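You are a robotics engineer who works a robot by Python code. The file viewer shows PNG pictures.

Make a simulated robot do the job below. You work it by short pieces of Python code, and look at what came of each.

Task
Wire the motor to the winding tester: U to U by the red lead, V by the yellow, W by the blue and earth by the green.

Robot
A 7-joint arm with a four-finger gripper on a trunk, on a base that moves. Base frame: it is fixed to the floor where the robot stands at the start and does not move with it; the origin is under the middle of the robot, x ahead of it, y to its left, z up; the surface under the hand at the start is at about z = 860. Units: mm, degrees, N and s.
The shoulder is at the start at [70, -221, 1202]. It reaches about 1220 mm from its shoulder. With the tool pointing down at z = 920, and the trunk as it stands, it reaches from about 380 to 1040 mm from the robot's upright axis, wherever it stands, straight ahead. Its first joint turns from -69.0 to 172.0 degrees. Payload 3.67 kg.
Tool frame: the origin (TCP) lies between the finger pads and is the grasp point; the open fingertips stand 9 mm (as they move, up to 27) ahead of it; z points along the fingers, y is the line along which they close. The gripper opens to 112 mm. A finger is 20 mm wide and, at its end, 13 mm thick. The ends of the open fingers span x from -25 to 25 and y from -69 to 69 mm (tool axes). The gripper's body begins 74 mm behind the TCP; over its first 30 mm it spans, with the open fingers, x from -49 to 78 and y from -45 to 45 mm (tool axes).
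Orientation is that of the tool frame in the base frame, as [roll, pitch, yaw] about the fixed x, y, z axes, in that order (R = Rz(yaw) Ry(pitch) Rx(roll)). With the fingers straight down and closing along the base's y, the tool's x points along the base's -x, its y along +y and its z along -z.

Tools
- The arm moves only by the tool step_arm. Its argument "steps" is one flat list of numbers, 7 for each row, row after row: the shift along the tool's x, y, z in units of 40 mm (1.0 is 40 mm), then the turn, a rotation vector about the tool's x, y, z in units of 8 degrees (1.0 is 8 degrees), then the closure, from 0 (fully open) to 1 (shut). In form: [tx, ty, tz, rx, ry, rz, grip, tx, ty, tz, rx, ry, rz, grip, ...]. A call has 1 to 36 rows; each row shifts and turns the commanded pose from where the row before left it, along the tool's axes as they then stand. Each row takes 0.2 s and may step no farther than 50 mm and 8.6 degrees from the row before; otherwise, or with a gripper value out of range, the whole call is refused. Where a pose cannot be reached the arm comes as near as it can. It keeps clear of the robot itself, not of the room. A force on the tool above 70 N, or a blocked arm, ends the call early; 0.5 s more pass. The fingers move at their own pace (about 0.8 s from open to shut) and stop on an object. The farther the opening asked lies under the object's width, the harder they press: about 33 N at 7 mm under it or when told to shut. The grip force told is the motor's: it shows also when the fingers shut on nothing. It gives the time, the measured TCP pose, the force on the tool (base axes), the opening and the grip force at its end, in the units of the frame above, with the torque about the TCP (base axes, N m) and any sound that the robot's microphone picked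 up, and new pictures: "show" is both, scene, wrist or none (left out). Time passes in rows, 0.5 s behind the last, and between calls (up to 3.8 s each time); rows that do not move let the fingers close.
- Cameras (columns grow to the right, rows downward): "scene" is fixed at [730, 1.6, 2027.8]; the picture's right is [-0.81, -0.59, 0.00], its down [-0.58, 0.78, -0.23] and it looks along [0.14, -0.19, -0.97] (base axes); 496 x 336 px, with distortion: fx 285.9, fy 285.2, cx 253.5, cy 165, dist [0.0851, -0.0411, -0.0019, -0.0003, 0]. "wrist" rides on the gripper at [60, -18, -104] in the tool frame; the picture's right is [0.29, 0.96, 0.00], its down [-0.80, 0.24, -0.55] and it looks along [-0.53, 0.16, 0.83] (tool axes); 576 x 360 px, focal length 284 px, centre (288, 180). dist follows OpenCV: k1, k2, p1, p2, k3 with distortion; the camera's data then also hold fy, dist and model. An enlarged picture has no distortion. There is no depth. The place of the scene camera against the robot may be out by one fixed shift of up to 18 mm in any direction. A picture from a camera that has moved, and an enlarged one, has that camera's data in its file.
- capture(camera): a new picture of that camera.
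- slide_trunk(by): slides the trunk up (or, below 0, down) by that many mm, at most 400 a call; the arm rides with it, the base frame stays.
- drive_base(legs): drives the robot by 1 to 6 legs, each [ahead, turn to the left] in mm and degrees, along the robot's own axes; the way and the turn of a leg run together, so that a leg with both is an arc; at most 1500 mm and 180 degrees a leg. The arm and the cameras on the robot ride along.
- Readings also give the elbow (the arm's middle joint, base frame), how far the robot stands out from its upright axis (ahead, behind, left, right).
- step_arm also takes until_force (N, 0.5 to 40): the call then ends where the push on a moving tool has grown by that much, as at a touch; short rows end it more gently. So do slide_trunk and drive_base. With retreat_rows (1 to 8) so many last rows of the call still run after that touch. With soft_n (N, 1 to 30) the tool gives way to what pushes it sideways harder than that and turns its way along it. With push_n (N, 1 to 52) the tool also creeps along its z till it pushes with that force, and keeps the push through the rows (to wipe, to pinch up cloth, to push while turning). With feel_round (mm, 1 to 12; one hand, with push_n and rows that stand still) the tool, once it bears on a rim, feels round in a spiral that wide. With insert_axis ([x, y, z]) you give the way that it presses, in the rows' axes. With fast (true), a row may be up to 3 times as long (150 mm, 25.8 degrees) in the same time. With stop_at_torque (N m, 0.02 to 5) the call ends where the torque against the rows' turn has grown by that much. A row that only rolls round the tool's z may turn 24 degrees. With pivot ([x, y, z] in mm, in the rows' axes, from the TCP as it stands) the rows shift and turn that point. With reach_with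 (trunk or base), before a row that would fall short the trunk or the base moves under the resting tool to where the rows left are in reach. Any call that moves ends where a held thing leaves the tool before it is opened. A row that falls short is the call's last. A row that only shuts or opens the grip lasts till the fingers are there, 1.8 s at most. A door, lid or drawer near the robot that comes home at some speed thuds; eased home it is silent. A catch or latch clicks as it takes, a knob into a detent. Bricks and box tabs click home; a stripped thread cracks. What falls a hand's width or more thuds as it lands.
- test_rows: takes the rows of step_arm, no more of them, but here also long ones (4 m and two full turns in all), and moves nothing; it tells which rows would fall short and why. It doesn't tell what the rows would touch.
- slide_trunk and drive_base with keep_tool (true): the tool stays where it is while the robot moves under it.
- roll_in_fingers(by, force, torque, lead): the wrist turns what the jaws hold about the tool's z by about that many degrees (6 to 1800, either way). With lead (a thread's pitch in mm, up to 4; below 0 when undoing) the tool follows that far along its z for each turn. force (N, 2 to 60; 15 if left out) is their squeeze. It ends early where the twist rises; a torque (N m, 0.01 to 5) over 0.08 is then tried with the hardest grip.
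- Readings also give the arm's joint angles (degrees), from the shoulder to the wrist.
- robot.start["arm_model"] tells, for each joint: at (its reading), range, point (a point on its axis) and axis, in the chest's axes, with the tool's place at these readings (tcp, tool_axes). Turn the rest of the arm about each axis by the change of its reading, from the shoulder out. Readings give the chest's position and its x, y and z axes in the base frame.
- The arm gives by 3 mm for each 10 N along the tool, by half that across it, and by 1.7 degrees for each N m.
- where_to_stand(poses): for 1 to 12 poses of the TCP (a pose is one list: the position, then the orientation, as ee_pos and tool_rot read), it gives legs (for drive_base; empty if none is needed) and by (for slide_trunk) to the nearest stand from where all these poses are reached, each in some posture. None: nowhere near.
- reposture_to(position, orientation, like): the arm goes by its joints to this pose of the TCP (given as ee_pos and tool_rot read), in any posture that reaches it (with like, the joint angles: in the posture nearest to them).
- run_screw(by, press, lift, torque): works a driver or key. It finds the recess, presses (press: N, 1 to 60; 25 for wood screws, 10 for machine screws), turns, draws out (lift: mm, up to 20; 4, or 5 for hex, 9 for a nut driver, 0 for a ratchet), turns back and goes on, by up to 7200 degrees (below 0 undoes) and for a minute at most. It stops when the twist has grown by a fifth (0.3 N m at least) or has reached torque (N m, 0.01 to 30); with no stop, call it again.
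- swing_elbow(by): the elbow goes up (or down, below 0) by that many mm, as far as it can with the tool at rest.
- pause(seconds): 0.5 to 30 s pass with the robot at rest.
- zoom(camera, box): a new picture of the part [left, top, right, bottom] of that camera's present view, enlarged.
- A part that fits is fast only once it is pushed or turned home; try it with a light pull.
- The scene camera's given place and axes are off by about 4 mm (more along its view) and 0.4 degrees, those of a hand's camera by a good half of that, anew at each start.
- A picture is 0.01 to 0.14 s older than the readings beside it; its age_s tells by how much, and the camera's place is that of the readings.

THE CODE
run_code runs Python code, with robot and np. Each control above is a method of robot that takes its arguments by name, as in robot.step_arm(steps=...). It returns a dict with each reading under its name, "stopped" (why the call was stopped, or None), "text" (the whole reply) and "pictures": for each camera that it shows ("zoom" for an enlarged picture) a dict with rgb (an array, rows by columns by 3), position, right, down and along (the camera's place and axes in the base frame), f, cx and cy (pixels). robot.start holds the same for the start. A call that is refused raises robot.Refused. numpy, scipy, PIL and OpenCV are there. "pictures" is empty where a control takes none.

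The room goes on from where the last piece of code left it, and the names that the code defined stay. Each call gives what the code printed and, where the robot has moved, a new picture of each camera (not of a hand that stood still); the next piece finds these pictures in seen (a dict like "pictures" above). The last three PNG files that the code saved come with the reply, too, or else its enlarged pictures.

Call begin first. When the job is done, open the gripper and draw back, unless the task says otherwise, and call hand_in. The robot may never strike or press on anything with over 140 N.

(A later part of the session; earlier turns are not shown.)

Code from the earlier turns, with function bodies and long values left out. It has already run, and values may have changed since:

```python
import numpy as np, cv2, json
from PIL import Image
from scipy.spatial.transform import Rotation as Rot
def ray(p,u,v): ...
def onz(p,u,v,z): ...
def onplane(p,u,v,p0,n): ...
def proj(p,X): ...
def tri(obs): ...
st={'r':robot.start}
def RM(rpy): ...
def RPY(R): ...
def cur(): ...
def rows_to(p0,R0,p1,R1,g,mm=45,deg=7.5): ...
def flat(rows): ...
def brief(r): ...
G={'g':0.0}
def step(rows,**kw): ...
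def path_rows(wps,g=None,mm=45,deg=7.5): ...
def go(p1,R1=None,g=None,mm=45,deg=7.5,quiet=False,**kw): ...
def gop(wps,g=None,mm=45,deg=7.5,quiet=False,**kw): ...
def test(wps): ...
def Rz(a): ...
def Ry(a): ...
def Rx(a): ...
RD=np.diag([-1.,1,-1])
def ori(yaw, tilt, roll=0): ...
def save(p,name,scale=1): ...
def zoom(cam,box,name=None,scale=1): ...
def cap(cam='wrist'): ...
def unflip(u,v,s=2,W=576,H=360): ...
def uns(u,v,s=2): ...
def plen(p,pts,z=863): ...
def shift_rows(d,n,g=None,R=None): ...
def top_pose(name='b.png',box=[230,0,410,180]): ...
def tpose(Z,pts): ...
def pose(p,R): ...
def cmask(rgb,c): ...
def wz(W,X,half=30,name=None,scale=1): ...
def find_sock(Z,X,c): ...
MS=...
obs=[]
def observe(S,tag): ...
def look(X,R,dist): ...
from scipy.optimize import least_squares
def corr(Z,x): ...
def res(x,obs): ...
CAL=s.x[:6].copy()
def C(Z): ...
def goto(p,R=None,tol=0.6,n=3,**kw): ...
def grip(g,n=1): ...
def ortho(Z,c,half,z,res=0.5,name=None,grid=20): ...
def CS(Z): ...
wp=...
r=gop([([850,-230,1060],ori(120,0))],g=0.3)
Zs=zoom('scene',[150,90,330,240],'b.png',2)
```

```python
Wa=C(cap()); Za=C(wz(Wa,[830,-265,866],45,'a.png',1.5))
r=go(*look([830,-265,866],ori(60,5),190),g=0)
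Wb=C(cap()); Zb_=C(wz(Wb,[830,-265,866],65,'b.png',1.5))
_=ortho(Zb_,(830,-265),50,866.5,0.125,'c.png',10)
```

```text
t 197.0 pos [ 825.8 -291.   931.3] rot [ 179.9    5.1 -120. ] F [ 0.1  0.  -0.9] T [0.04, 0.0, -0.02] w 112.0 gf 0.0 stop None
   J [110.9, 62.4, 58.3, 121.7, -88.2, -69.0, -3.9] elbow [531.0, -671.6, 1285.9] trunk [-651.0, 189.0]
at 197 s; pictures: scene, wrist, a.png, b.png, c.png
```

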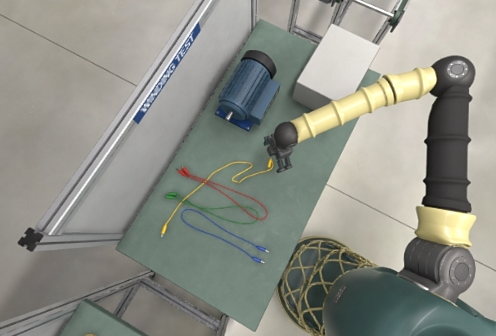

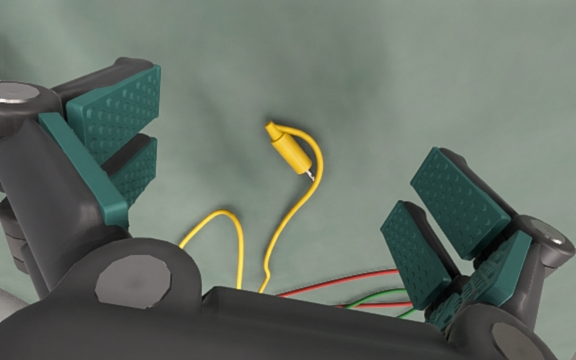

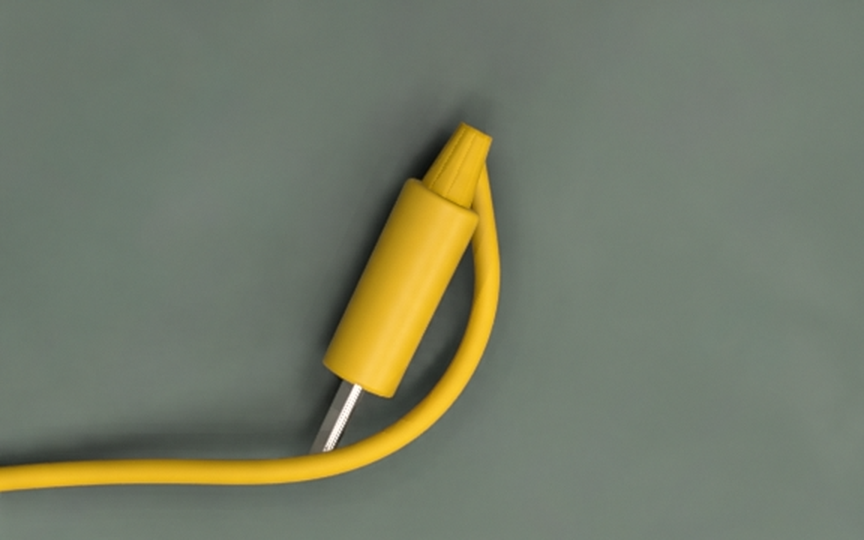

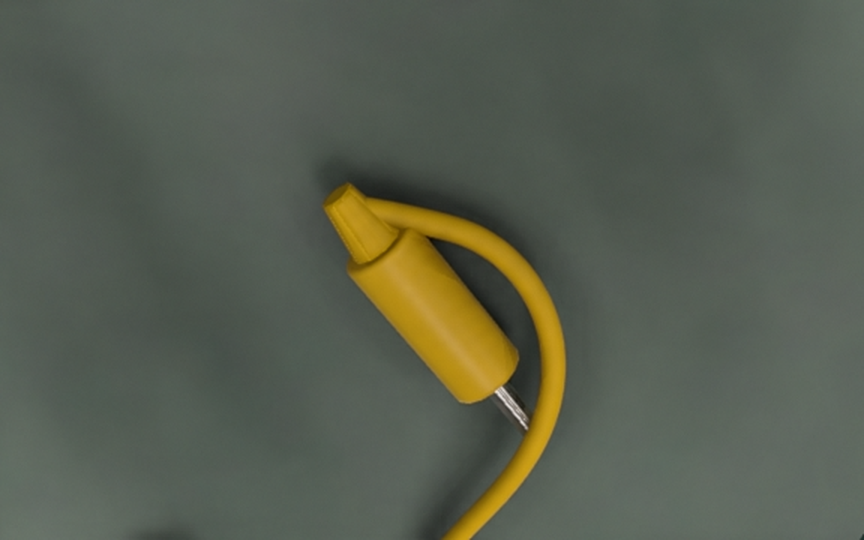

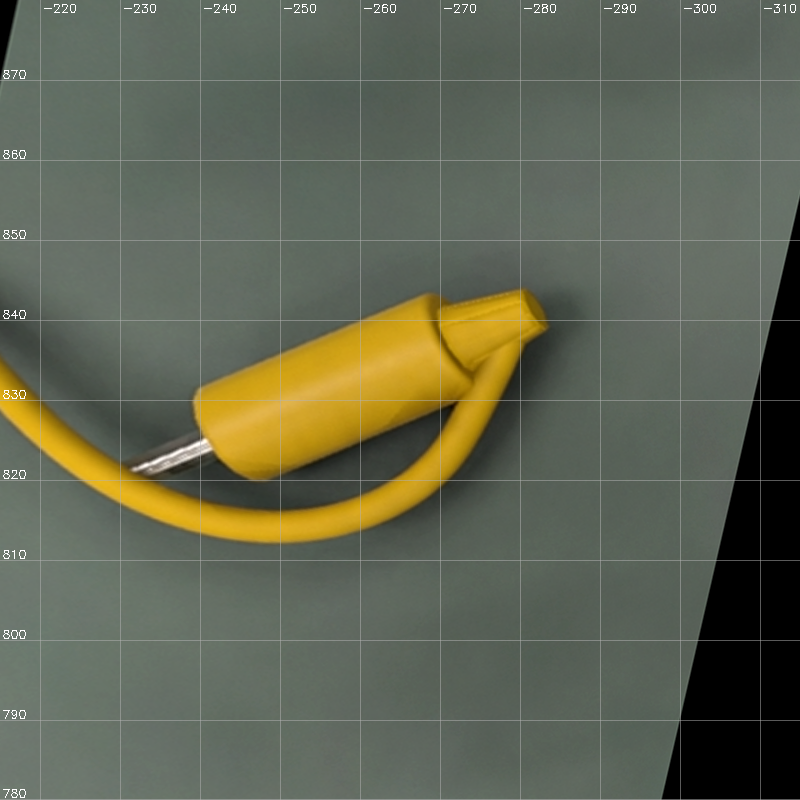

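```python
r=go(*look([850,-200,862],ori(40,0),260))
W=C(cap()); _=ortho(W,(860,-200),110,862,0.25,'a.png',20)
```

```text
t 198.0 pos [ 827.4 -239.2  995.8] rot [-179.5   -0.4 -140. ] F [-0.2  0.2  0.5] T [-0.01, -0.06, 0.01] w 112.0 gf 0.0 stop None
   J [115.6, 54.6, 60.3, 121.2, -81.9, -76.1, 21.6] elbow [574.5, -627.6, 1330.6] trunk [-651.0, 189.0]
at 198 s; pictures: scene, wrist, a.png
```

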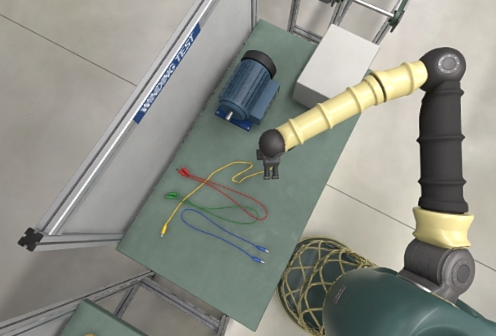

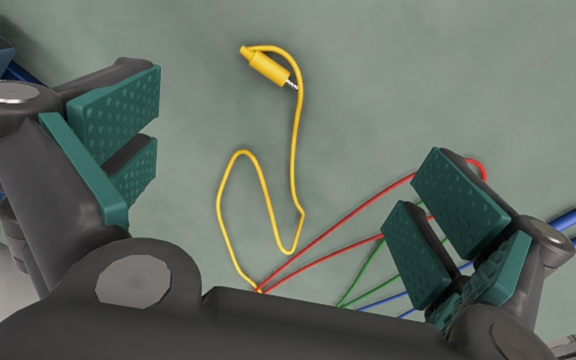

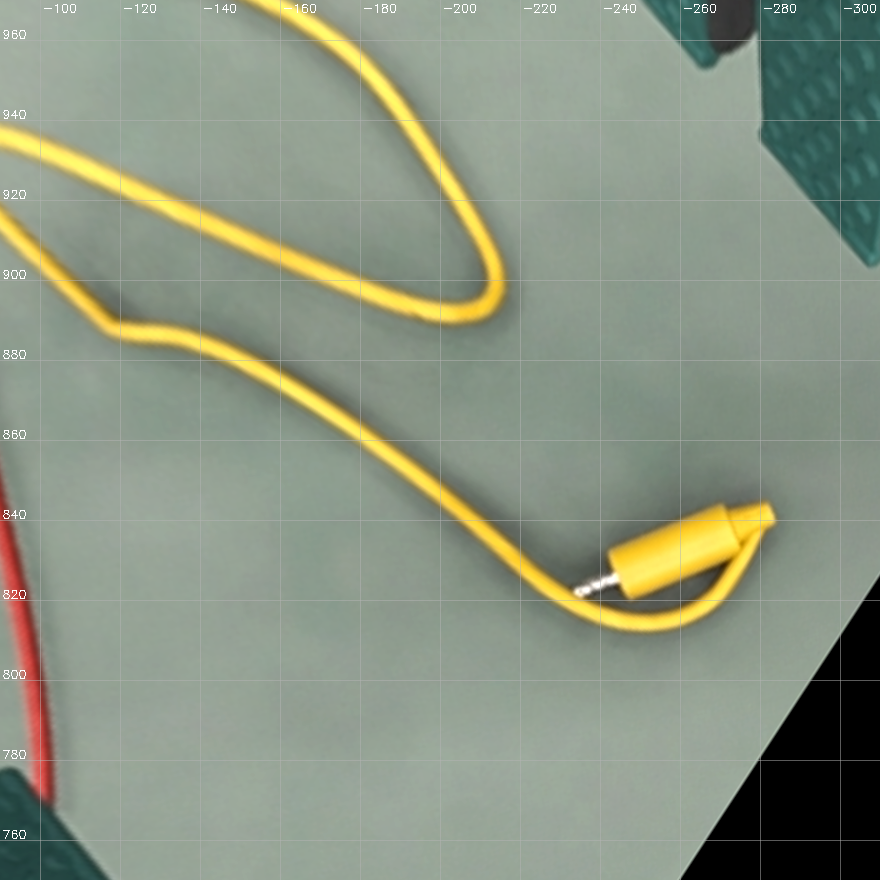

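```python
Rg=ori(52,0)
r=goto([856,-187,915],Rg,g=0.8)
r=go([856,-187,887.8],Rg,mm=3)
r=grip(1.0)
wp=[([850,-187,897],Rg),([790,-195,897],ori(90,0)),([720,-240,895],ori(140,0)),([630,-270,892],ori(175,0))]
test(wp)
r=gop(wp,mm=8,deg=5)
Zs=zoom('scene',[170,100,350,250],'b.png',2)
```

```text
t 200.7 pos [ 854.2 -188.8  916.3] rot [ 179.8    0.2 -128. ] F [-0.3 -1.  -0.1] T [-0.02, -0.02, -0.03] w 22.3 gf 0.0 stop None
   J [108.3, 47.2, 59.5, 117.0, -86.2, -69.3, 13.6] elbow [635.0, -581.7, 1301.0] trunk [-651.0, 189.0]
t 202.9 pos [ 856.1 -185.8  888.2] rot [-179.8    0.  -128. ] F [-0.3  0.4  0.9] T [0.03, 0.01, 0.0] w 22.3 gf 0.7 stop None
   J [105.9, 46.3, 58.7, 116.1, -88.7, -67.7, 14.4] elbow [641.5, -575.6, 1290.1] trunk [-651.0, 189.0]
t 203.8 pos [ 856.7 -186.4  886.5] rot [-179.8    0.1 -128. ] F [-0.1  0.1  0. ] T [0.0, -0.01, -0.04] w 4.2 gf 32.5 stop None
   J [105.9, 46.3, 58.6, 116.1, -88.8, -67.6, 14.4] elbow [643.5, -578.1, 1288.9] trunk [-651.0, 189.0]
would fall short: row 4 (row 4: joint 4 at its end (1 is at the shoulder); short by 11.0 mm and 4.0 degrees; the last pose is in reach with the trunk moved by 50.0 mm; with reach_with the robot looks for a place from which the rows are in reach)
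t 210.9 pos [ 640.3 -267.1  892.4] rot [179.9   0.4  -8.8] F [-0.1  0.   0.2] T [0.02, -0.01, 0.03] w 2.7 gf 30.5 stop None
   J [111.8, 67.8, 50.1, 143.5, -100.9, -72.1, -96.8] elbow [485.0, -695.1, 1269.5] trunk [-651.0, 189.0]
at 211 s; pictures: scene, wrist, b.png
```

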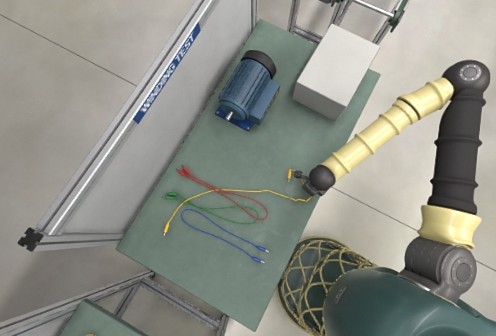

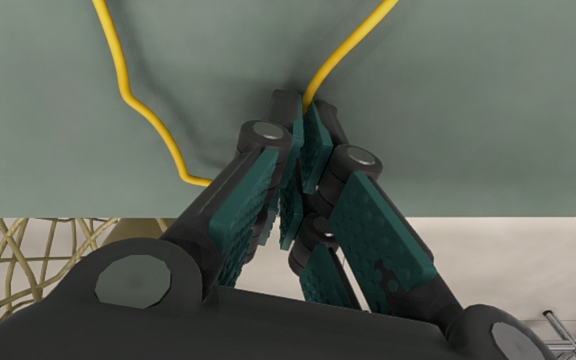

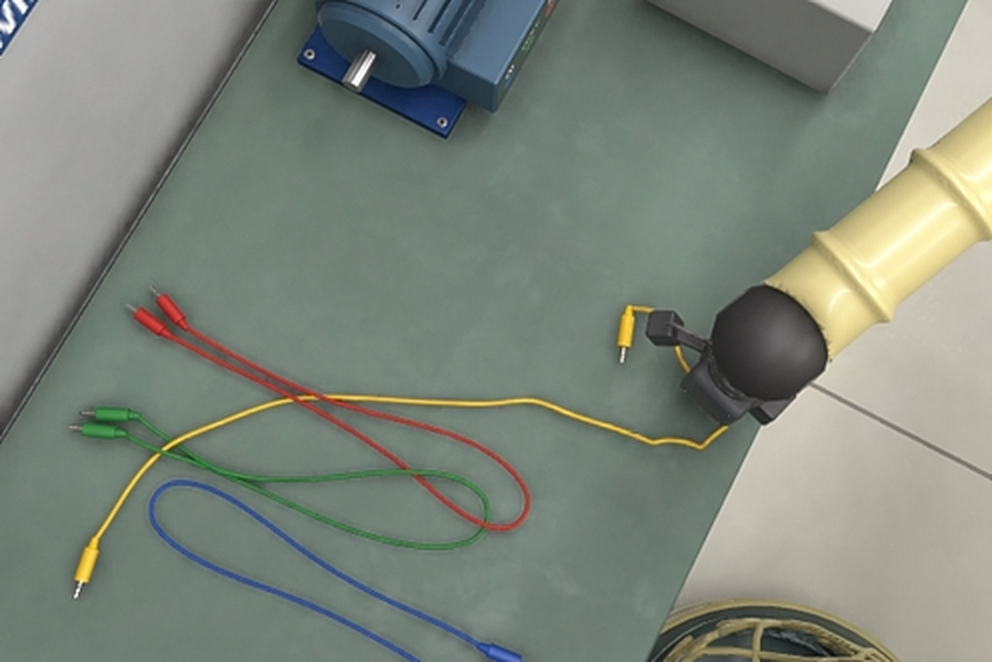

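```python
r=grip(0.8)
r=go([680,-267,980],None,mm=15)
Xp=onz(CS(Zs),*uns(626,330),866.5); print(Xp)
r=go(*look(Xp,ori(115,-5),210),g=0.2)
W=C(cap()); Zp=C(wz(W,Xp,75)); _=ortho(Zp,Xp,60,866.5,0.15,'c.png',10)
```

```text
t 215.7 pos [ 640.5 -267.2  894. ] rot [179.9   0.4  -8.9] F [ 0.3 -0.3 -1.3] T [0.01, -0.01, -0.04] w 21.9 gf 0.1 stop None
   J [111.8, 67.9, 50.0, 143.5, -100.9, -72.1, -96.8] elbow [481.8, -694.6, 1269.4] trunk [-658.0, 182.0]
t 217.6 pos [ 680.1 -268.   979.8] rot [179.9   0.4  -8.9] F [0.4 0.4 0.4] T [0.03, 0.0, 0.0] w 21.9 gf 0.0 stop None
   J [120.4, 67.5, 56.2, 140.3, -86.6, -78.2, -102.3] elbow [475.8, -693.6, 1299.4] trunk [-650.0, 190.0]
[ 740.9 -269.3  866.5]
t 219.8 pos [ 758.4 -279.5  953.9] rot [-179.8   -5.1  -64.9] F [-0.5 -0.3 -0.2] T [0.02, 0.0, -0.05] w 90.0 gf 0.1 stop None
   J [117.6, 61.2, 54.4, 131.4, -91.5, -76.6, -48.5] elbow [524.1, -668.0, 1310.4] trunk [-650.0, 190.0]
at 220 s; pictures: scene, wrist, c.png
```

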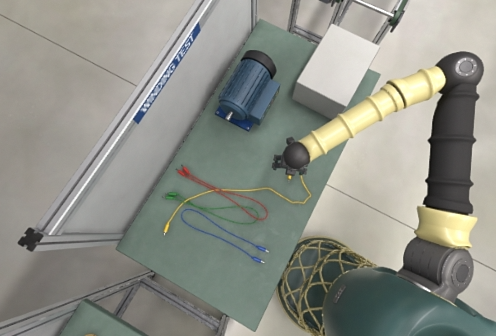

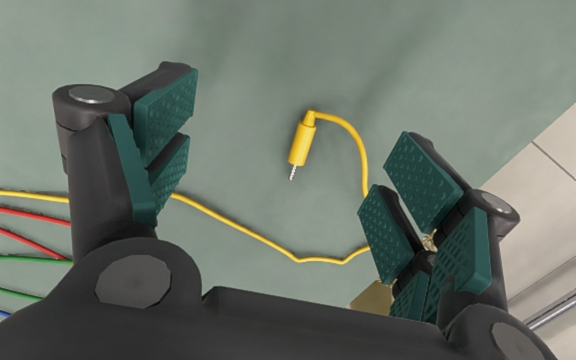

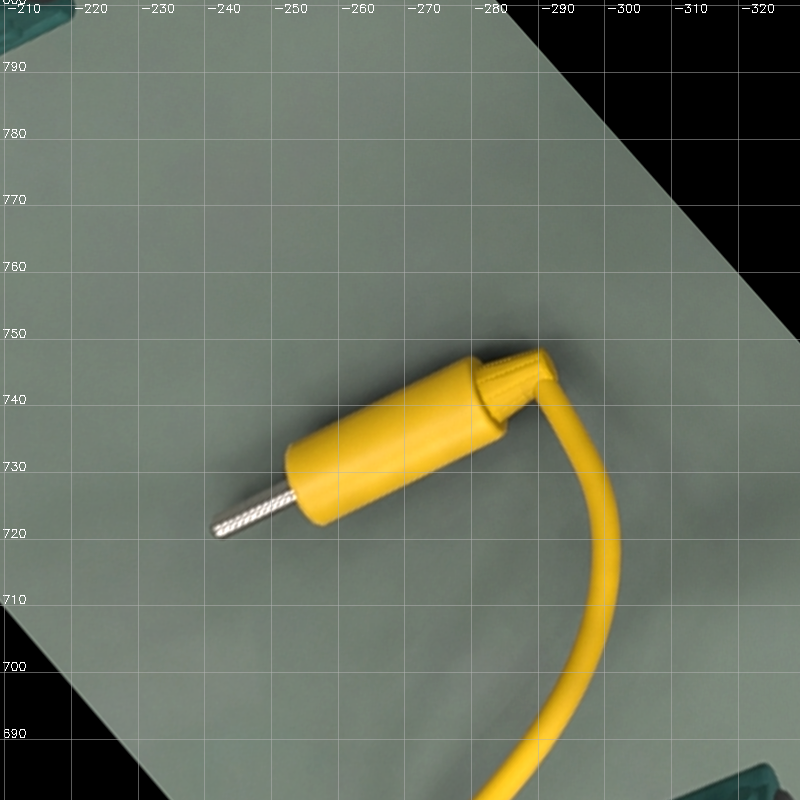

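```python
def plug_fit(Z,Xp,c,yaw0,name='c.png',half=50):
    rs=0.15
    im,X=ortho(Z,Xp,half,866.5,rs)
    m=cmask(im,c); m=cv2.morphologyEx(m,cv2.MORPH_CLOSE,np.ones((9,9),np.uint8))
    k=int(10/rs)|1
    mo=cv2.morphologyEx(m,cv2.MORPH_OPEN,cv2.getStructuringElement(cv2.MORPH_ELLIPSE,(k,k)))
    n,l,s,cc=cv2.connectedComponentsWithStats(mo); out=[]
    for i in range(1,n):
        P=X[l==i][:,:2]
        if len(P)*rs*rs<200: continue
        mu=P.mean(0); a=np.array([np.cos(np.radians(yaw0)),np.sin(np.radians(yaw0))])
        w,V=np.linalg.eigh(np.cov(P.T)); d=V[:,1]*np.sign(V[:,1]@a)
        for it in range(2):
            nn=np.array([-d[1],d[0]]); t=(P-mu)@d; q=(P-mu)@nn
            ts=np.arange(-9,9.1,1.0); mid=[(q[abs(t-x)<.5].max()+q[abs(t-x)<.5].min())/2 for x in ts]
            k1,k0=np.polyfit(ts,mid,1); mu=mu+k0*nn; d=d+k1*nn; d/=np.linalg.norm(d)
        t=(P-mu)@d; q=(P-mu)@np.array([-d[1],d[0]])
        out.append((np.linalg.norm(mu-Xp[:2]),mu,np.degrees(np.arctan2(d[1],d[0])),t.max(),t.min(),np.ptp(q)))
    out.sort(key=lambda o:o[0])
    for o in out: print('plug centre',o[1],'yaw',round(o[2],1),'ext',round(o[3],1),round(o[4],1),'w',round(o[5],1))
    if name: ortho(Z,Xp,half,866.5,0.125,name,10)
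    _,mu,yaw,_,_,_=out[0]
    yaw=yaw+360*round((yaw0-yaw)/360)
    return np.r_[mu,866.5],yaw
def dvec(yaw): return np.array([np.cos(np.radians(yaw)),np.sin(np.radians(yaw)),0])
Xp,yaw=plug_fit(Zp,Xp,'y',116,None)
SH=39.5
pg=Xp-dvec(yaw)*(SH-15.75); Rg=ori(yaw,0); print(pg)
r=goto([pg[0],pg[1],915],Rg,g=0.78)
Wg=C(cap())
r=go([pg[0],pg[1],888],Rg,mm=2,until_force=5)
Zg=zoom('wrist',[200,60,400,260],'a.png',2)
```

```text
plug centre [ 734.9 -269.3] yaw 116.4 ext 17.9 -18.8 w 13.3
[ 745.5 -290.6  866.5]
t 224.0 pos [ 743.8 -290.9  914.4] rot [180.   -0.1 -63.7] F [-0.3  0.4  0. ] T [0.0, 0.01, 0.0] w 24.9 gf 0.1 stop None
   J [114.7, 64.7, 52.8, 131.3, -91.9, -72.4, -53.0] elbow [507.4, -682.1, 1284.7] trunk [-650.0, 190.0]
t 227.6 pos [ 744.5 -290.5  891. ] rot [179.9   0.  -63.3] F [ 0.7 -0.2  1.1] T [0.0, 0.01, 0.01] w 24.9 gf 0.2 stop stopped in row 14: the force on the tool changed by as much as was asked; the commanded pose now lies on the row's line, as far along as the tool got
   J [113.0, 63.9, 51.3, 130.6, -94.1, -70.1, -52.9] elbow [510.8, -678.8, 1277.7] trunk [-648.0, 192.0]
at 228 s; pictures: scene, wrist, a.png
```

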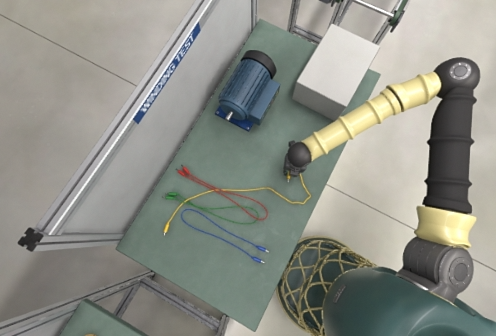

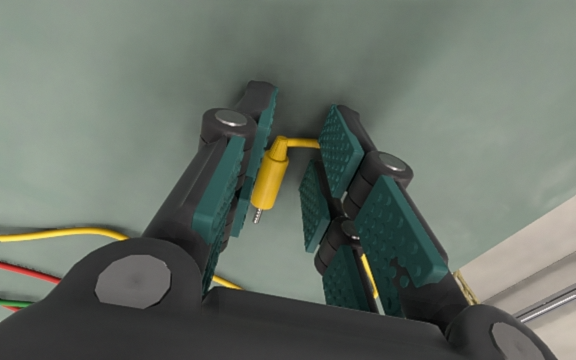

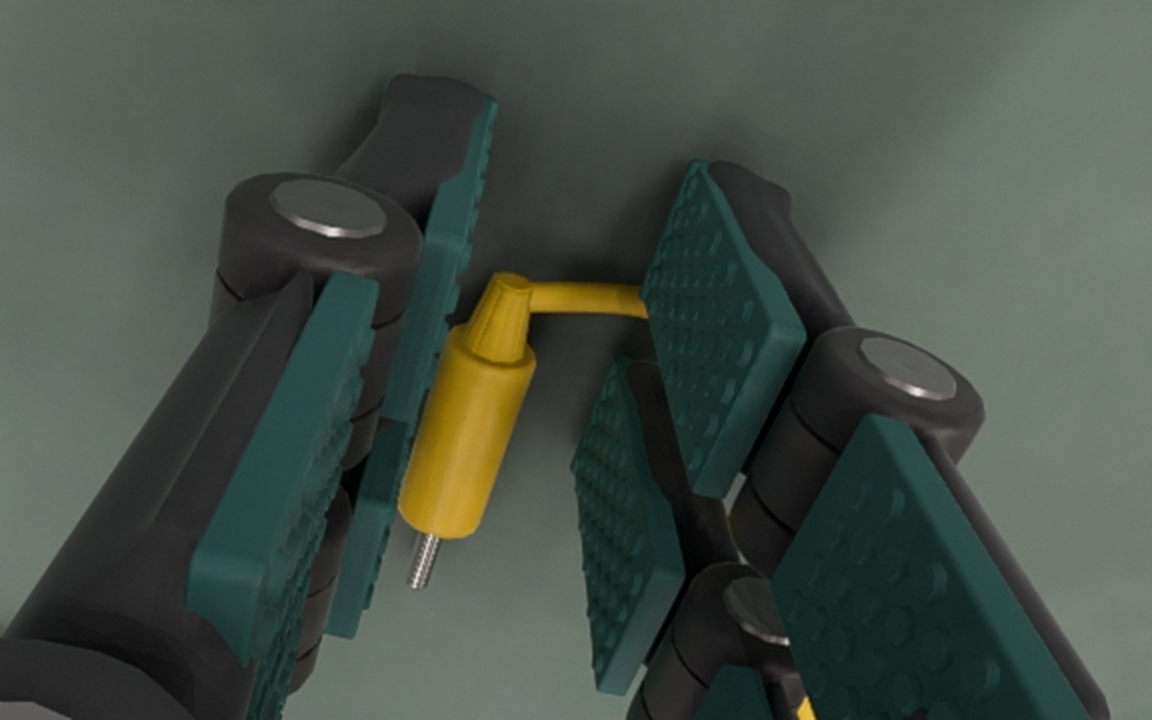

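```python
Zg=C(Zg)
def totool(X): p,R=cur(); return R.T@(np.array(X)-p)
for nm,(u,v,z_) in dict(tip=(417,585,866.5),tail=(512,284,866.5),cord=(640,302,863),cord2=(570,296,865),rear=(492,345,866.5)).items(): print(nm,totool(onz(Zg,*uns(u,v),z_)))
p,R=cur()
for nm,(u,v) in dict(a=(700,160),b=(641,295),c=(618,357),d=(571,467)).items(): print(nm,totool(onplane(Zg,*uns(u,v),p+R@np.array([0,0,26.4]),R[:,2])))
```

```text
tip [-54.6  -5.2  24.5]
tail [ 1.5 -5.3 24.5]
cord [ 2.4 13.  28. ]
cord2 [ 1.4  3.  26. ]
rear [-8.2 -5.4 24.5]
a [24.1 13.1 26.4]
b [ 4.2 12.4 26.4]
c [-6.  12.6 26.4]
d [-26.2  12.1  26.4]
at 228 s; pictures: none, as the robot has not moved
```

```python
p,R=cur()
r=go(p+[0,0,4],Rg,mm=2,quiet=True)
pg2=p+R@np.array([1.5,-4,0])
r=goto([pg2[0],pg2[1],895],Rg,tol=0.5)
r=go([pg2[0],pg2[1],887.6],Rg,mm=1,until_force=5)
Zg=C(zoom('wrist',[200,60,400,260],'a.png',2))
```

```text
t 230.7 pos [ 749.4 -290.6  895. ] rot [180.   -0.2 -63.9] F [-0.1  0.1  0. ] T [0.0, 0.01, 0.01] w 24.9 gf 0.1 stop None
   J [113.6, 63.6, 51.3, 130.3, -93.5, -70.3, -52.6] elbow [514.4, -677.4, 1280.2] trunk [-648.0, 192.0]
t 232.8 pos [ 747.4 -290.4  888.7] rot [-180.    -0.1  -63.3] F [0.4 0.4 0.4] T [0.06, 0.03, -0.04] w 24.9 gf 0.0 stop None
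   J [113.0, 63.3, 50.8, 130.3, -94.2, -69.5, -52.7] elbow [518.2, -674.7, 1279.5] trunk [-648.0, 192.0]
at 233 s; pictures: scene, wrist, a.png
```

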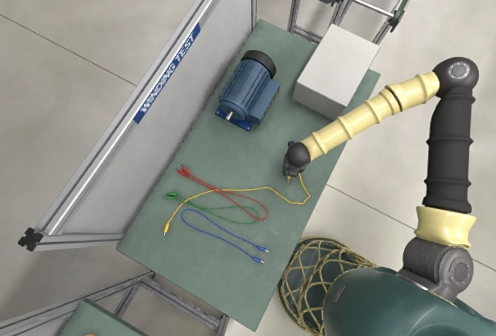

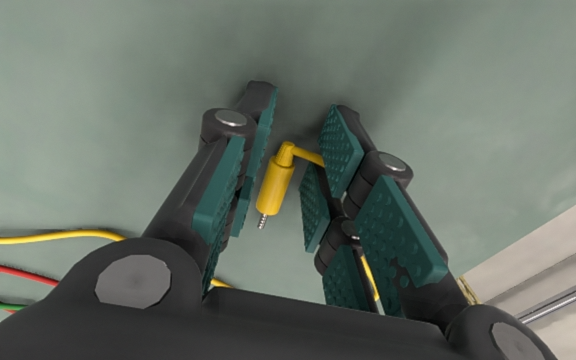

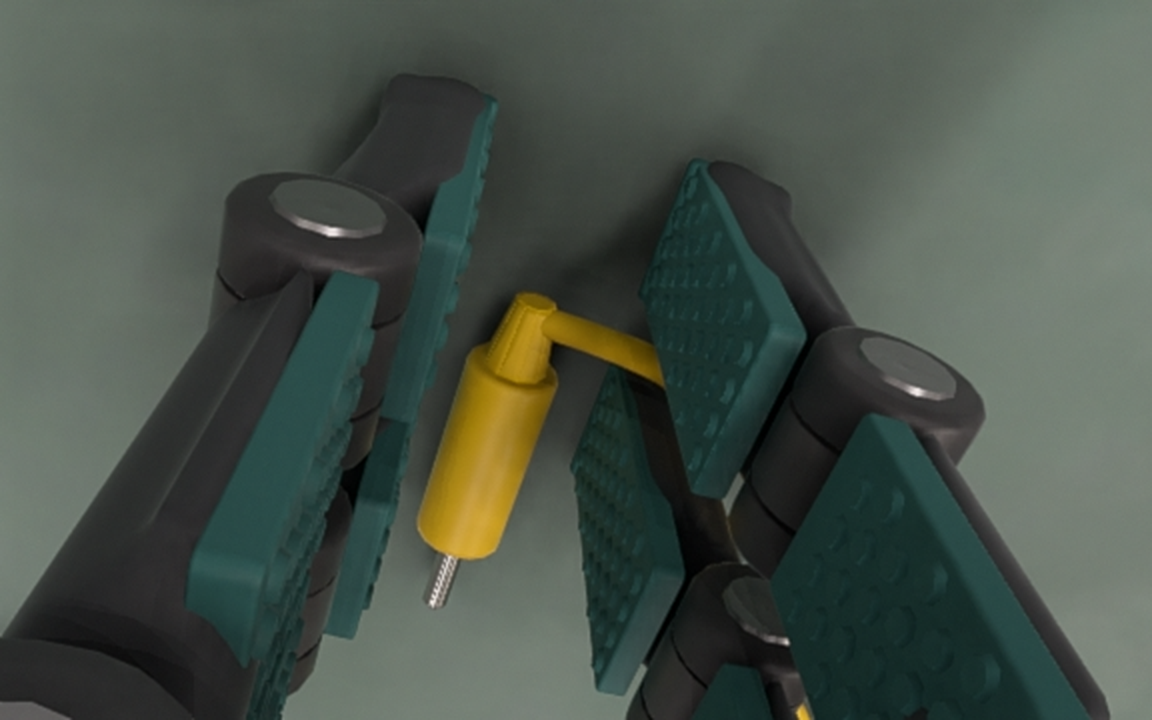

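```python
r=step([[-1.0/40,-1/40,0.5/40,0,0,0,0.78]]*2); brief(r)
r=grip(1.0)
r=step([[0,0,-5/40,0,0,0,1]]*8); brief(r)
Zg=C(zoom('wrist',[200,100,380,260],'a.png',2))
```

```text
t 233.5 pos [ 749.1 -286.4  888.1] rot [-180.    -0.1  -63.3] F [-0.4 -2.5  4.6] T [0.01, 0.05, 0.04] w 24.9 gf 0.0 stop None
   J [112.9, 62.9, 50.9, 130.2, -94.1, -69.4, -52.4] elbow [520.4, -670.4, 1280.4] trunk [-648.0, 192.0]
t 234.2 pos [ 749.4 -285.7  886.1] rot [-180.     0.   -63.3] F [0.1 0.6 2.1] T [0.04, 0.01, -0.01] w 12.5 gf 33.3 stop None
   J [112.9, 62.8, 50.9, 130.1, -94.1, -69.3, -52.4] elbow [522.8, -672.6, 1280.5] trunk [-648.0, 192.0]
t 236.1 pos [ 747.5 -285.6  927.7] rot [-180.    -0.1  -63.3] F [-0.5  0.   0.1] T [0.01, -0.02, 0.0] w 12.5 gf 32.5 stop None
   J [116.6, 63.9, 52.6, 131.1, -90.0, -72.7, -53.5] elbow [510.3, -678.5, 1292.8] trunk [-648.0, 192.0]
at 236 s; pictures: scene, wrist, a.png
```

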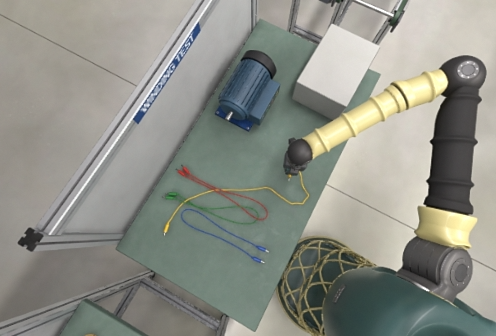

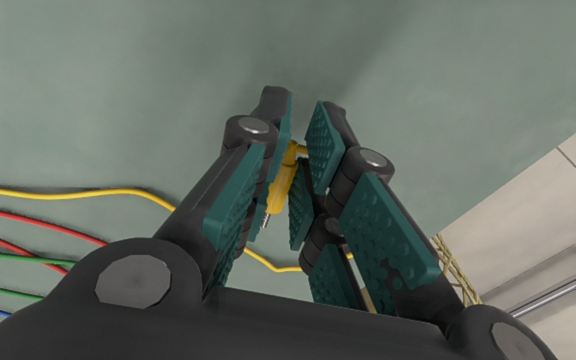

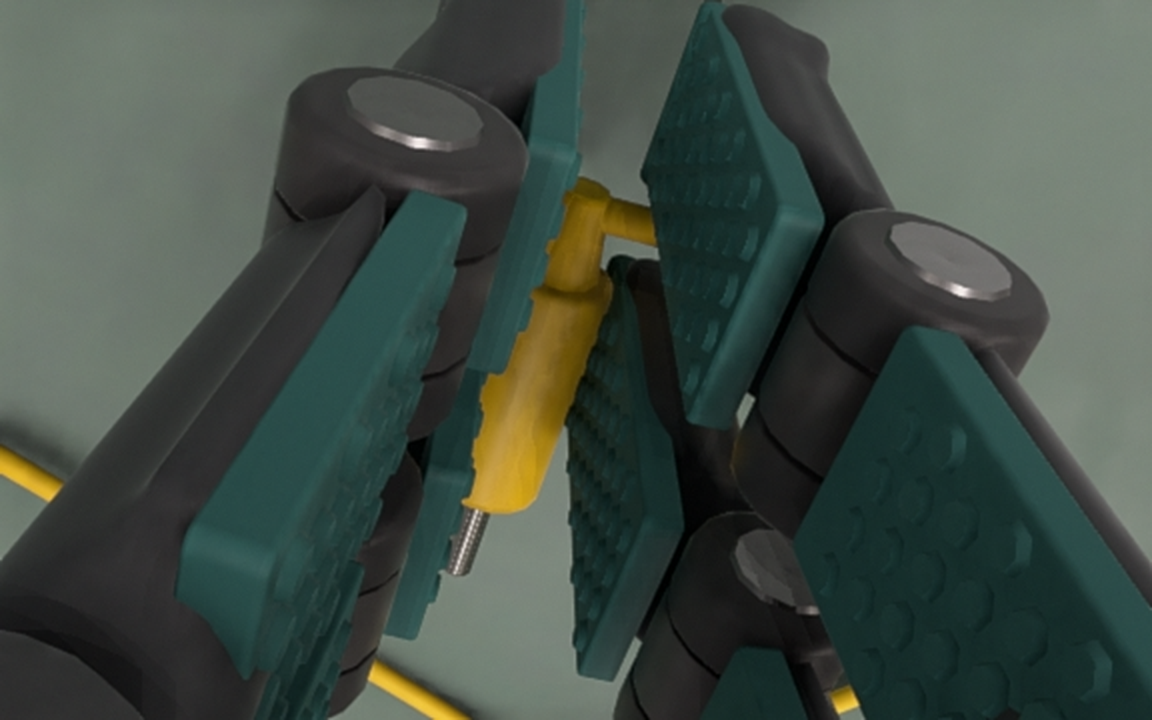

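```python
def tip_tool(Z,u,v,zt=20.0):
    p,R=cur(); return totool(onplane(Z,u,v,p+R@np.array([0,0,zt]),R[:,2]))
tt=tip_tool(Zg,*uns(458,570)); print('tip',tt,'tail',tip_tool(Zg,*uns(589,190)))
TT=np.array([tt[0],tt[1],20.0])
def Rins(psi,lean=0,tilt=0): return Rz(psi)@Rx(-lean)@Ry(-tilt)@RD
PSI=8.05
Ri=Rins(PSI,20); a=dvec(PSI)
def tcp_for(S,out,R): return S-a*out-R@TT
pre=tcp_for(MS['y'],15,Ri); print(pre)
wp=[([780,-330,990],ori(70,0)),([860,-420,990],Ri),(pre+[-6,45,15],Ri),(pre,Ri)]
test(wp)
r=gop(wp[:3],mm=15,deg=5)
```

```text
tip [-53.2  -0.2  20. ] tail [ 3.1 -0.1 20. ]
[ 911.9 -518.6  940.3]
every row is in reach
t 242.3 pos [ 908.6 -474.3  953.1] rot [-160.     0.  -171.6] F [ 0.4  0.4 -0.6] T [0.01, 0.0, 0.0] w 12.5 gf 32.5 stop None
   J [119.1, 60.9, 48.1, 107.7, -98.4, -82.1, 35.7] elbow [522.8, -665.1, 1312.9] trunk [-648.0, 192.0]
at 242 s; pictures: scene, wrist
```

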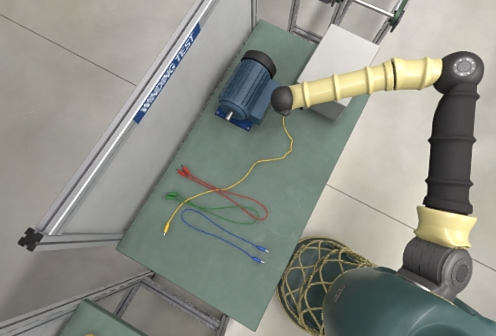

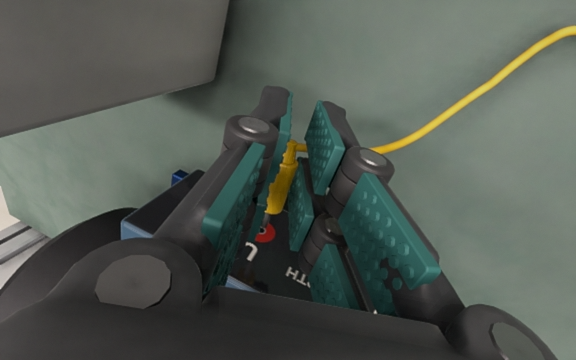

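```python
def overlay(S,name='a.png',box=[230,185,310,255],extra=[]):
    Z=C(zoom('wrist',box)); p,R=cur(); im=cv2.resize(Z['rgb'],None,fx=2,fy=2,interpolation=cv2.INTER_CUBIC)
    im=np.clip(im.astype(float)*1.3,0,255).astype(np.uint8)
    def mk(X,col):
        u,v=(proj(Z,X)+.5)*2-.5; cv2.drawMarker(im,(int(round(u)),int(round(v))),col,cv2.MARKER_CROSS,14,1)
    mk(S,(255,0,255)); tip=p+R@TT; mk(tip,(0,255,255))
    aa=-R[:,0]; mk(tip+aa*((S-tip)@aa),(0,255,0))
    for X in extra: mk(X,(255,255,255))
    Image.fromarray(im).save(name)
    print('socket rel tip (tool axes)',R.T@(S-tip)); return Z
r=go(tcp_for(MS['y'],12,Ri),Ri,mm=5,until_force=6)
r=goto(tcp_for(MS['y'],12,Ri),Ri)
Zo=overlay(MS['y'])
```

```text
t 244.9 pos [ 913.9 -519.   939.5] rot [-160.1    0.  -172. ] F [ 0.2 -0.4 -0.3] T [0.01, -0.01, 0.0] w 12.5 gf 32.9 stop None
   J [118.1, 63.2, 47.6, 104.6, -99.8, -80.7, 31.8] elbow [510.2, -675.8, 1301.1] trunk [-648.0, 192.0]
t 247.0 pos [ 915.7 -517.8  939.9] rot [-160.1    0.  -171.6] F [0.8 0.5 0.2] T [0.0, 0.02, -0.04] w 12.5 gf 32.7 stop None
   J [118.3, 63.1, 47.4, 104.5, -99.7, -80.5, 31.2] elbow [510.1, -676.9, 1300.5] trunk [-648.0, 192.0]
socket rel tip (tool axes) [-11.1  -0.8  -0.1]
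at 247 s; pictures: scene, wrist, a.png
```

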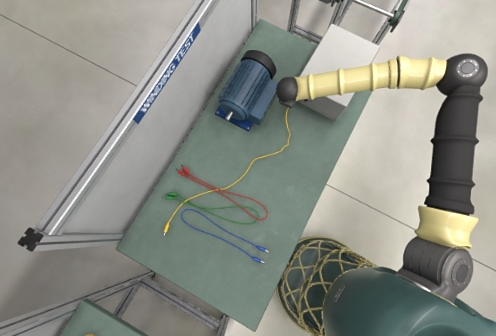

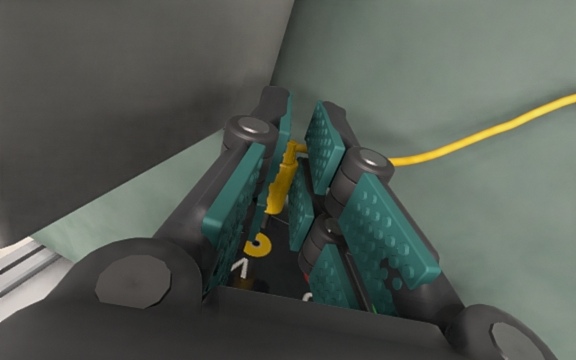

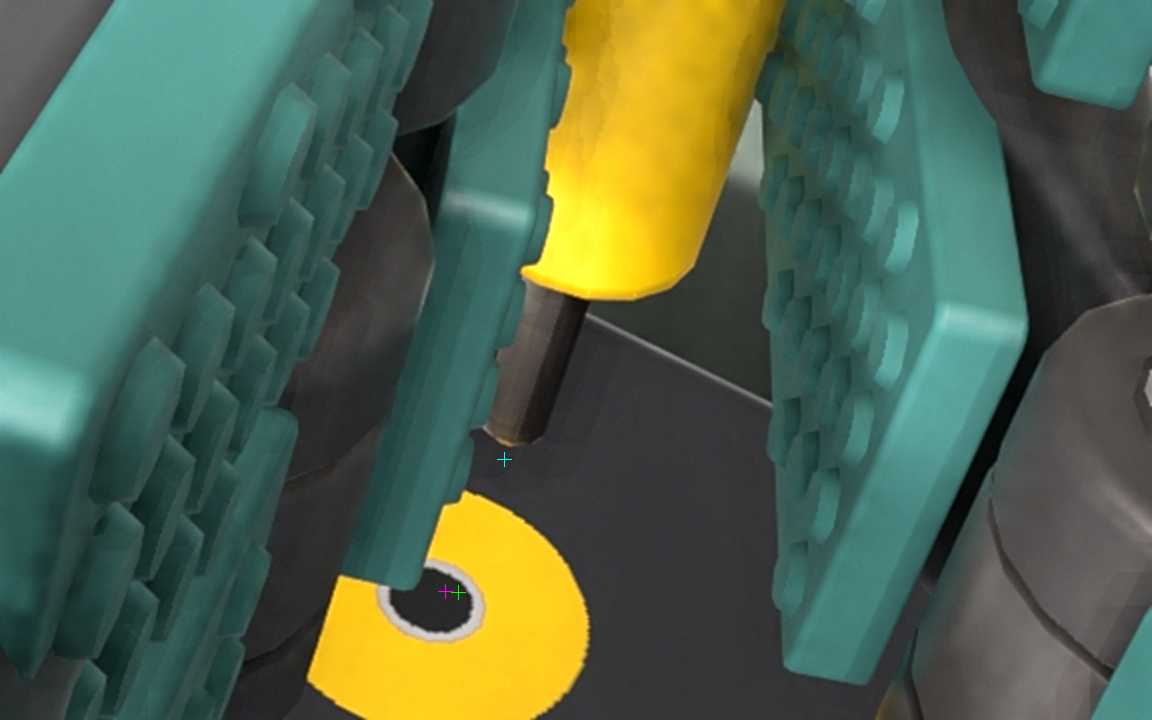

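```python
r=robot.pause(seconds=0.5); st['r']=r; W=C(cap()); p,R=cur()
CP=R.T@(W['position']-p); CA=R.T@np.array([W['right'],W['down'],W['along']]).T
np.set_printoptions(precision=3); print(CP,CA.T); np.set_printoptions(precision=1)
def inTool(Z):
    Y=dict(Z); Y['position']=CP; Y['right'],Y['down'],Y['along']=CA.T; return Y
print('earlier',onz(inTool(Zg),*uns(458,570),20))
print('now',onz(inTool(Zo),*uns(515,434),20))
Zg2=zoom('wrist',[200,100,380,260],'b.png',2)
o=onz(inTool(Zo),*uns(515,434),20)
print('socket by picture',onplane(inTool(Zo),*uns(431,601),R.T@(MS['y']-p),[1,0,0]), 'by map',R.T@(MS['y']-p))
```

```text
[  62.01   -19.896 -102.651] [[ 0.288  0.958 -0.004]
 [-0.799  0.238 -0.553]
 [-0.528  0.162  0.833]]
earlier [-50.9  -0.2  20. ]
now [-51.3   0.1  20. ]
socket by picture [-64.5  -1.6  19. ] by map [-64.5  -0.9  20. ]
at 248 s; pictures: scene, wrist, b.png
```

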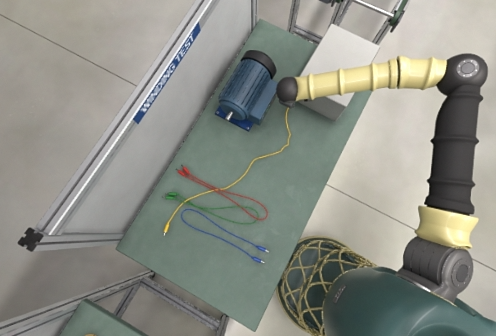

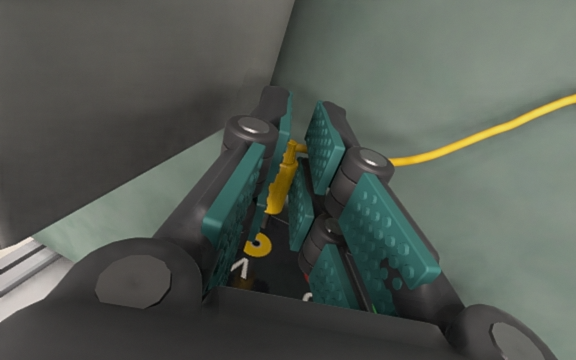

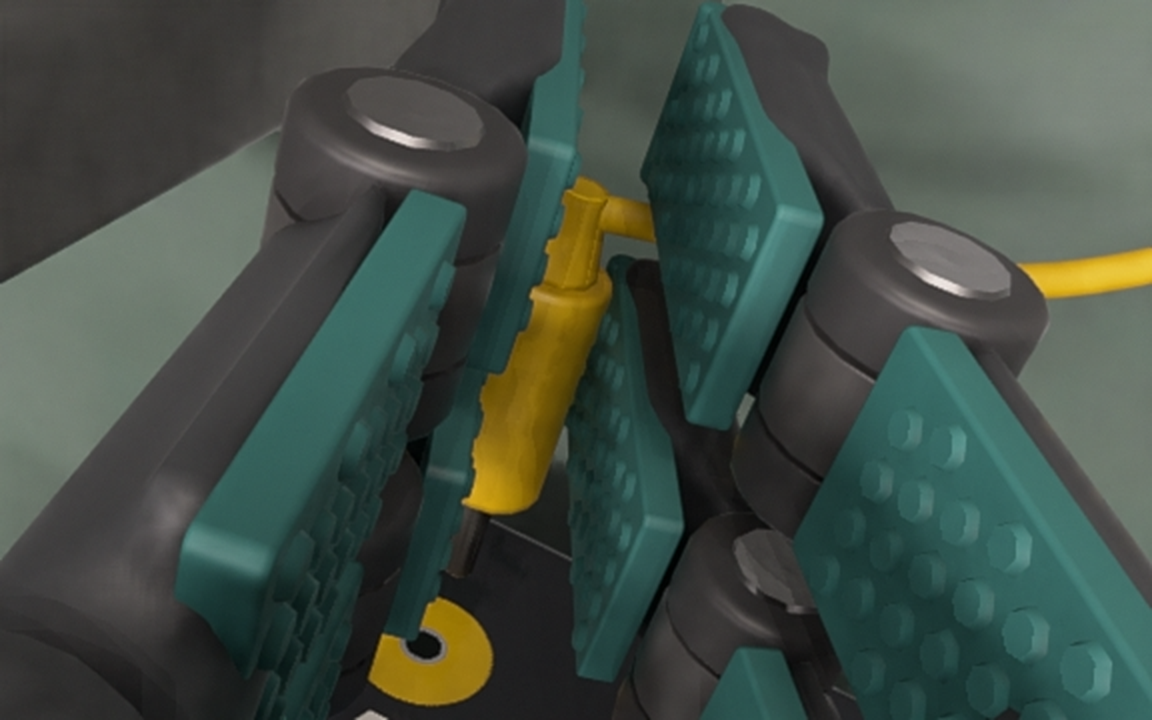

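```python
TT=np.array([-51.5,0,20.0])
def settle(s=0.6):
    r=robot.pause(seconds=s); st['r']=r; return r
def rel(d,n=3,rot=(0,0,0),hold=2,**kw):
    rows=[list(np.array(d,float)/n/40)+list(np.array(rot,float)/n/8)+[G['g']]]*n+[[0,0,0,0,0,0,G['g']]]*hold
    r=step(rows,**kw); return r
r=rel([-10,-1.6,-0.7],5); settle(); brief(st['r'])
Zo=overlay(MS['y'])
```

```text
t 249.6 pos [ 927.3 -519.8  941. ] rot [-160.1    0.  -171.6] F [ 0.4 -0.5 -0.9] T [0.0, -0.02, 0.03] w 12.5 gf 33.2 stop None
   J [118.0, 62.0, 47.5, 102.8, -99.0, -80.0, 30.5] elbow [519.2, -668.7, 1303.8] trunk [-648.0, 192.0]
socket rel tip (tool axes) [-1.7  2.8 -0.3]
at 250 s; pictures: scene, wrist, a.png
```

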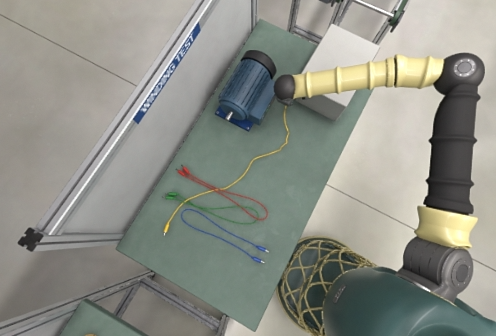

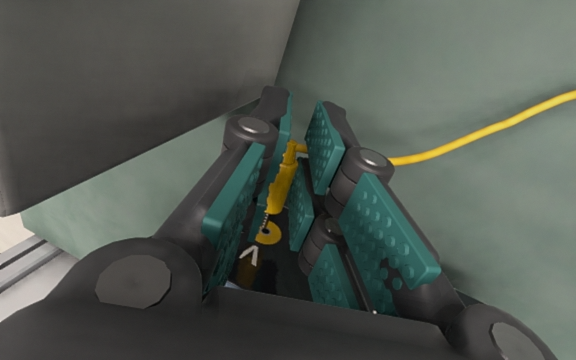

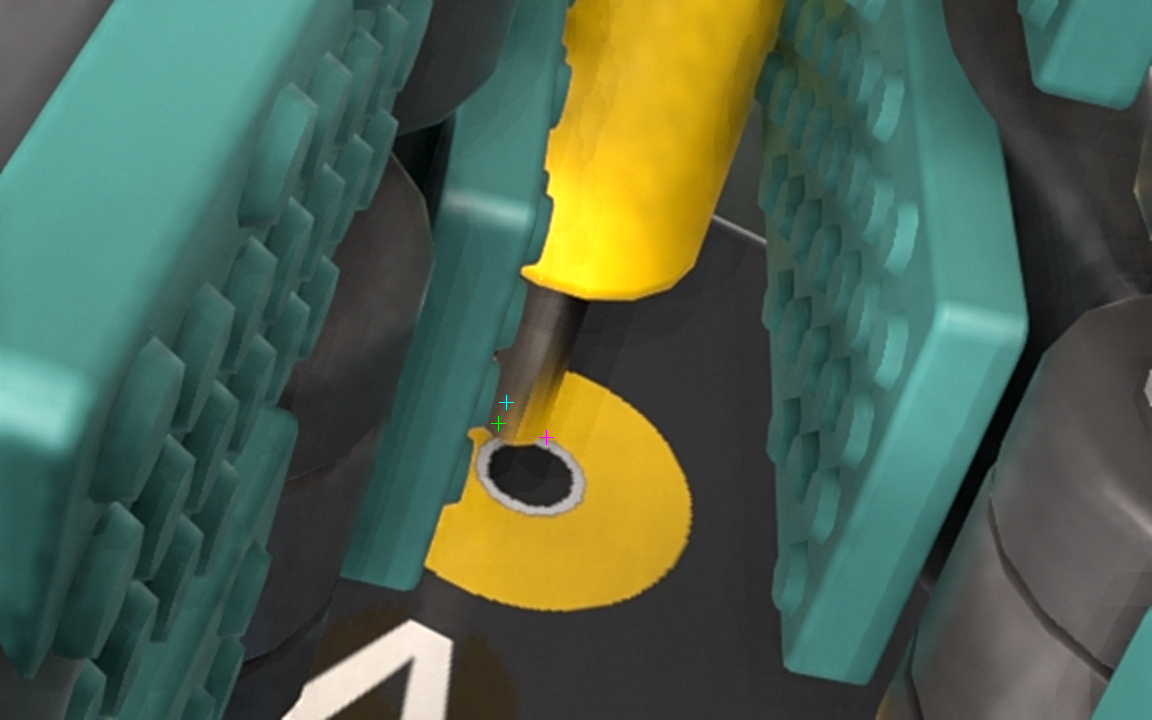

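```python
for i in range(4):
    r=robot.pause(seconds=0.5); q=robot.capture(camera='wrist'); Wq=q['pictures']['wrist']
    R=RM(r['tool_rot']); print(r['ee_pos'],r['tool_rot'],q.get('ee_pos'),R.T@(Wq['position']-np.array(r['ee_pos'])),Wq['position'],r['joint angles'],r['chest position'])
print(q.keys())
```

```text
[927.3, -519.8, 941.0] [-160.1, 0.0, -171.6] None [  61.3  -17.3 -105.2] [ 863.8 -509.4 1045.8] [118.0, 62.0, 47.5, 102.8, -99.0, -80.0, 30.5] [203.1, -1.9, 1200.4]
[927.3, -519.8, 940.9] [-160.1, 0.0, -171.6] None [  61.3  -17.3 -105.3] [ 863.8 -509.4 1045.8] [118.0, 62.0, 47.5, 102.8, -99.0, -80.0, 30.5] [203.1, -1.9, 1200.4]
[927.3, -519.8, 941.0] [-160.1, 0.0, -171.6] None [  61.3  -17.3 -105.2] [ 863.8 -509.4 1045.8] [118.0, 62.0, 47.5, 102.8, -99.0, -80.0, 30.5] [203.1, -1.9, 1200.4]
[927.3, -519.8, 941.0] [-160.1, 0.0, -171.6] None [  61.3  -17.2 -105.2] [ 863.8 -509.3 1045.8] [118.0, 62.0, 47.5, 102.8, -99.0, -80.0, 30.5] [203.1, -1.9, 1200.4]
dict_keys(['stopped', 'text', 'taken', 'pictures'])
at 252 s; pictures: scene, wrist
```

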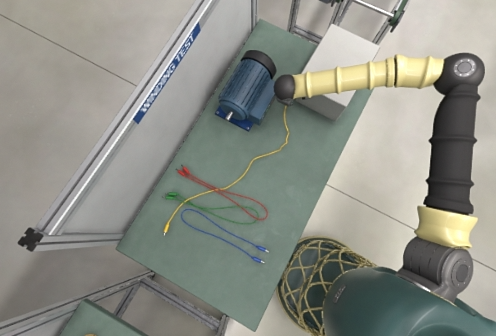

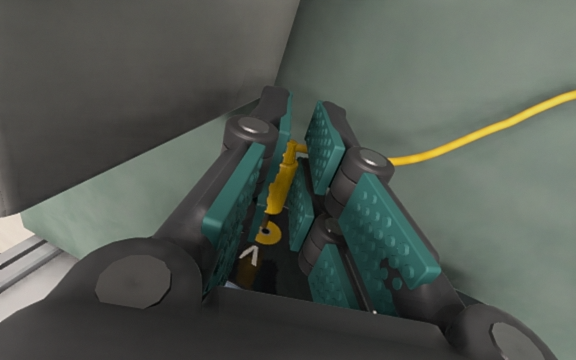

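```python
np.set_printoptions(precision=2)
print(np.mean([o['R'].T@(o['Z']['position']-o['p']) for o in obs],0))
A0=np.mean([o['R'].T@np.array([o['Z']['right'],o['Z']['down'],o['Z']['along']]).T for o in obs],0); U_,_,V_=np.linalg.svd(A0); A0=U_@V_
CP=np.array([60,-18,-104.])+A0@CAL[:3]; CA=A0@Rot.from_rotvec(np.radians(CAL[3:])).as_matrix(); print(CP,CA.T)
# ring diameters from the earlier views
from scipy.ndimage import map_coordinates
ds=[]
for o in obs:
    Z=C(o['Z']); m=cmask(Z['rgb'],o['c']); cs,hi=cv2.findContours(m,cv2.RETR_CCOMP,cv2.CHAIN_APPROX_NONE)
    cn=min([c for c,h in zip(cs,hi[0]) if h[3]==-1 and len(c)>60],key=lambda c:np.linalg.norm(c[:,0].mean(0)-o['uvo']))[:,0]
    P=np.array([onplane(Z,u,v,MS[o['c']],dvec(PSI)) for u,v in cn]); q=np.c_[P@dvec(PSI+90),P[:,2]]
    s_=least_squares(lambda x:np.hypot(*(q-x[:2]).T)-x[2],np.r_[q.mean(0),10]); px=np.linalg.norm(Z['position']-MS[o['c']])/Z['f']
    ds.append(2*s_.x[2]+px)
print(np.mean(ds),np.std(ds))
print('tip',onz(inTool(Zo),*uns(515,434),20))
for xx in (-55,-56,-57,-58,-59): print(onplane(inTool(Zo),*uns(531,477),[xx,0,0],[1,0,0]))
```

```text
[  61.44  -17.83 -103.73]
[  59.12  -19.72 -102.41] [[ 0.29  0.96 -0.  ]
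 [-0.8   0.24 -0.55]
 [-0.53  0.16  0.83]]
19.83164969045097 0.13084379272811458
tip [-53.48   0.07  20.  ]
[-55.     1.48  18.49]
[-56.     1.66  19.55]
[-57.     1.85  20.61]
[-58.     2.04  21.67]
[-59.     2.22  22.73]
at 252 s; pictures: none, as the robot has not moved
```

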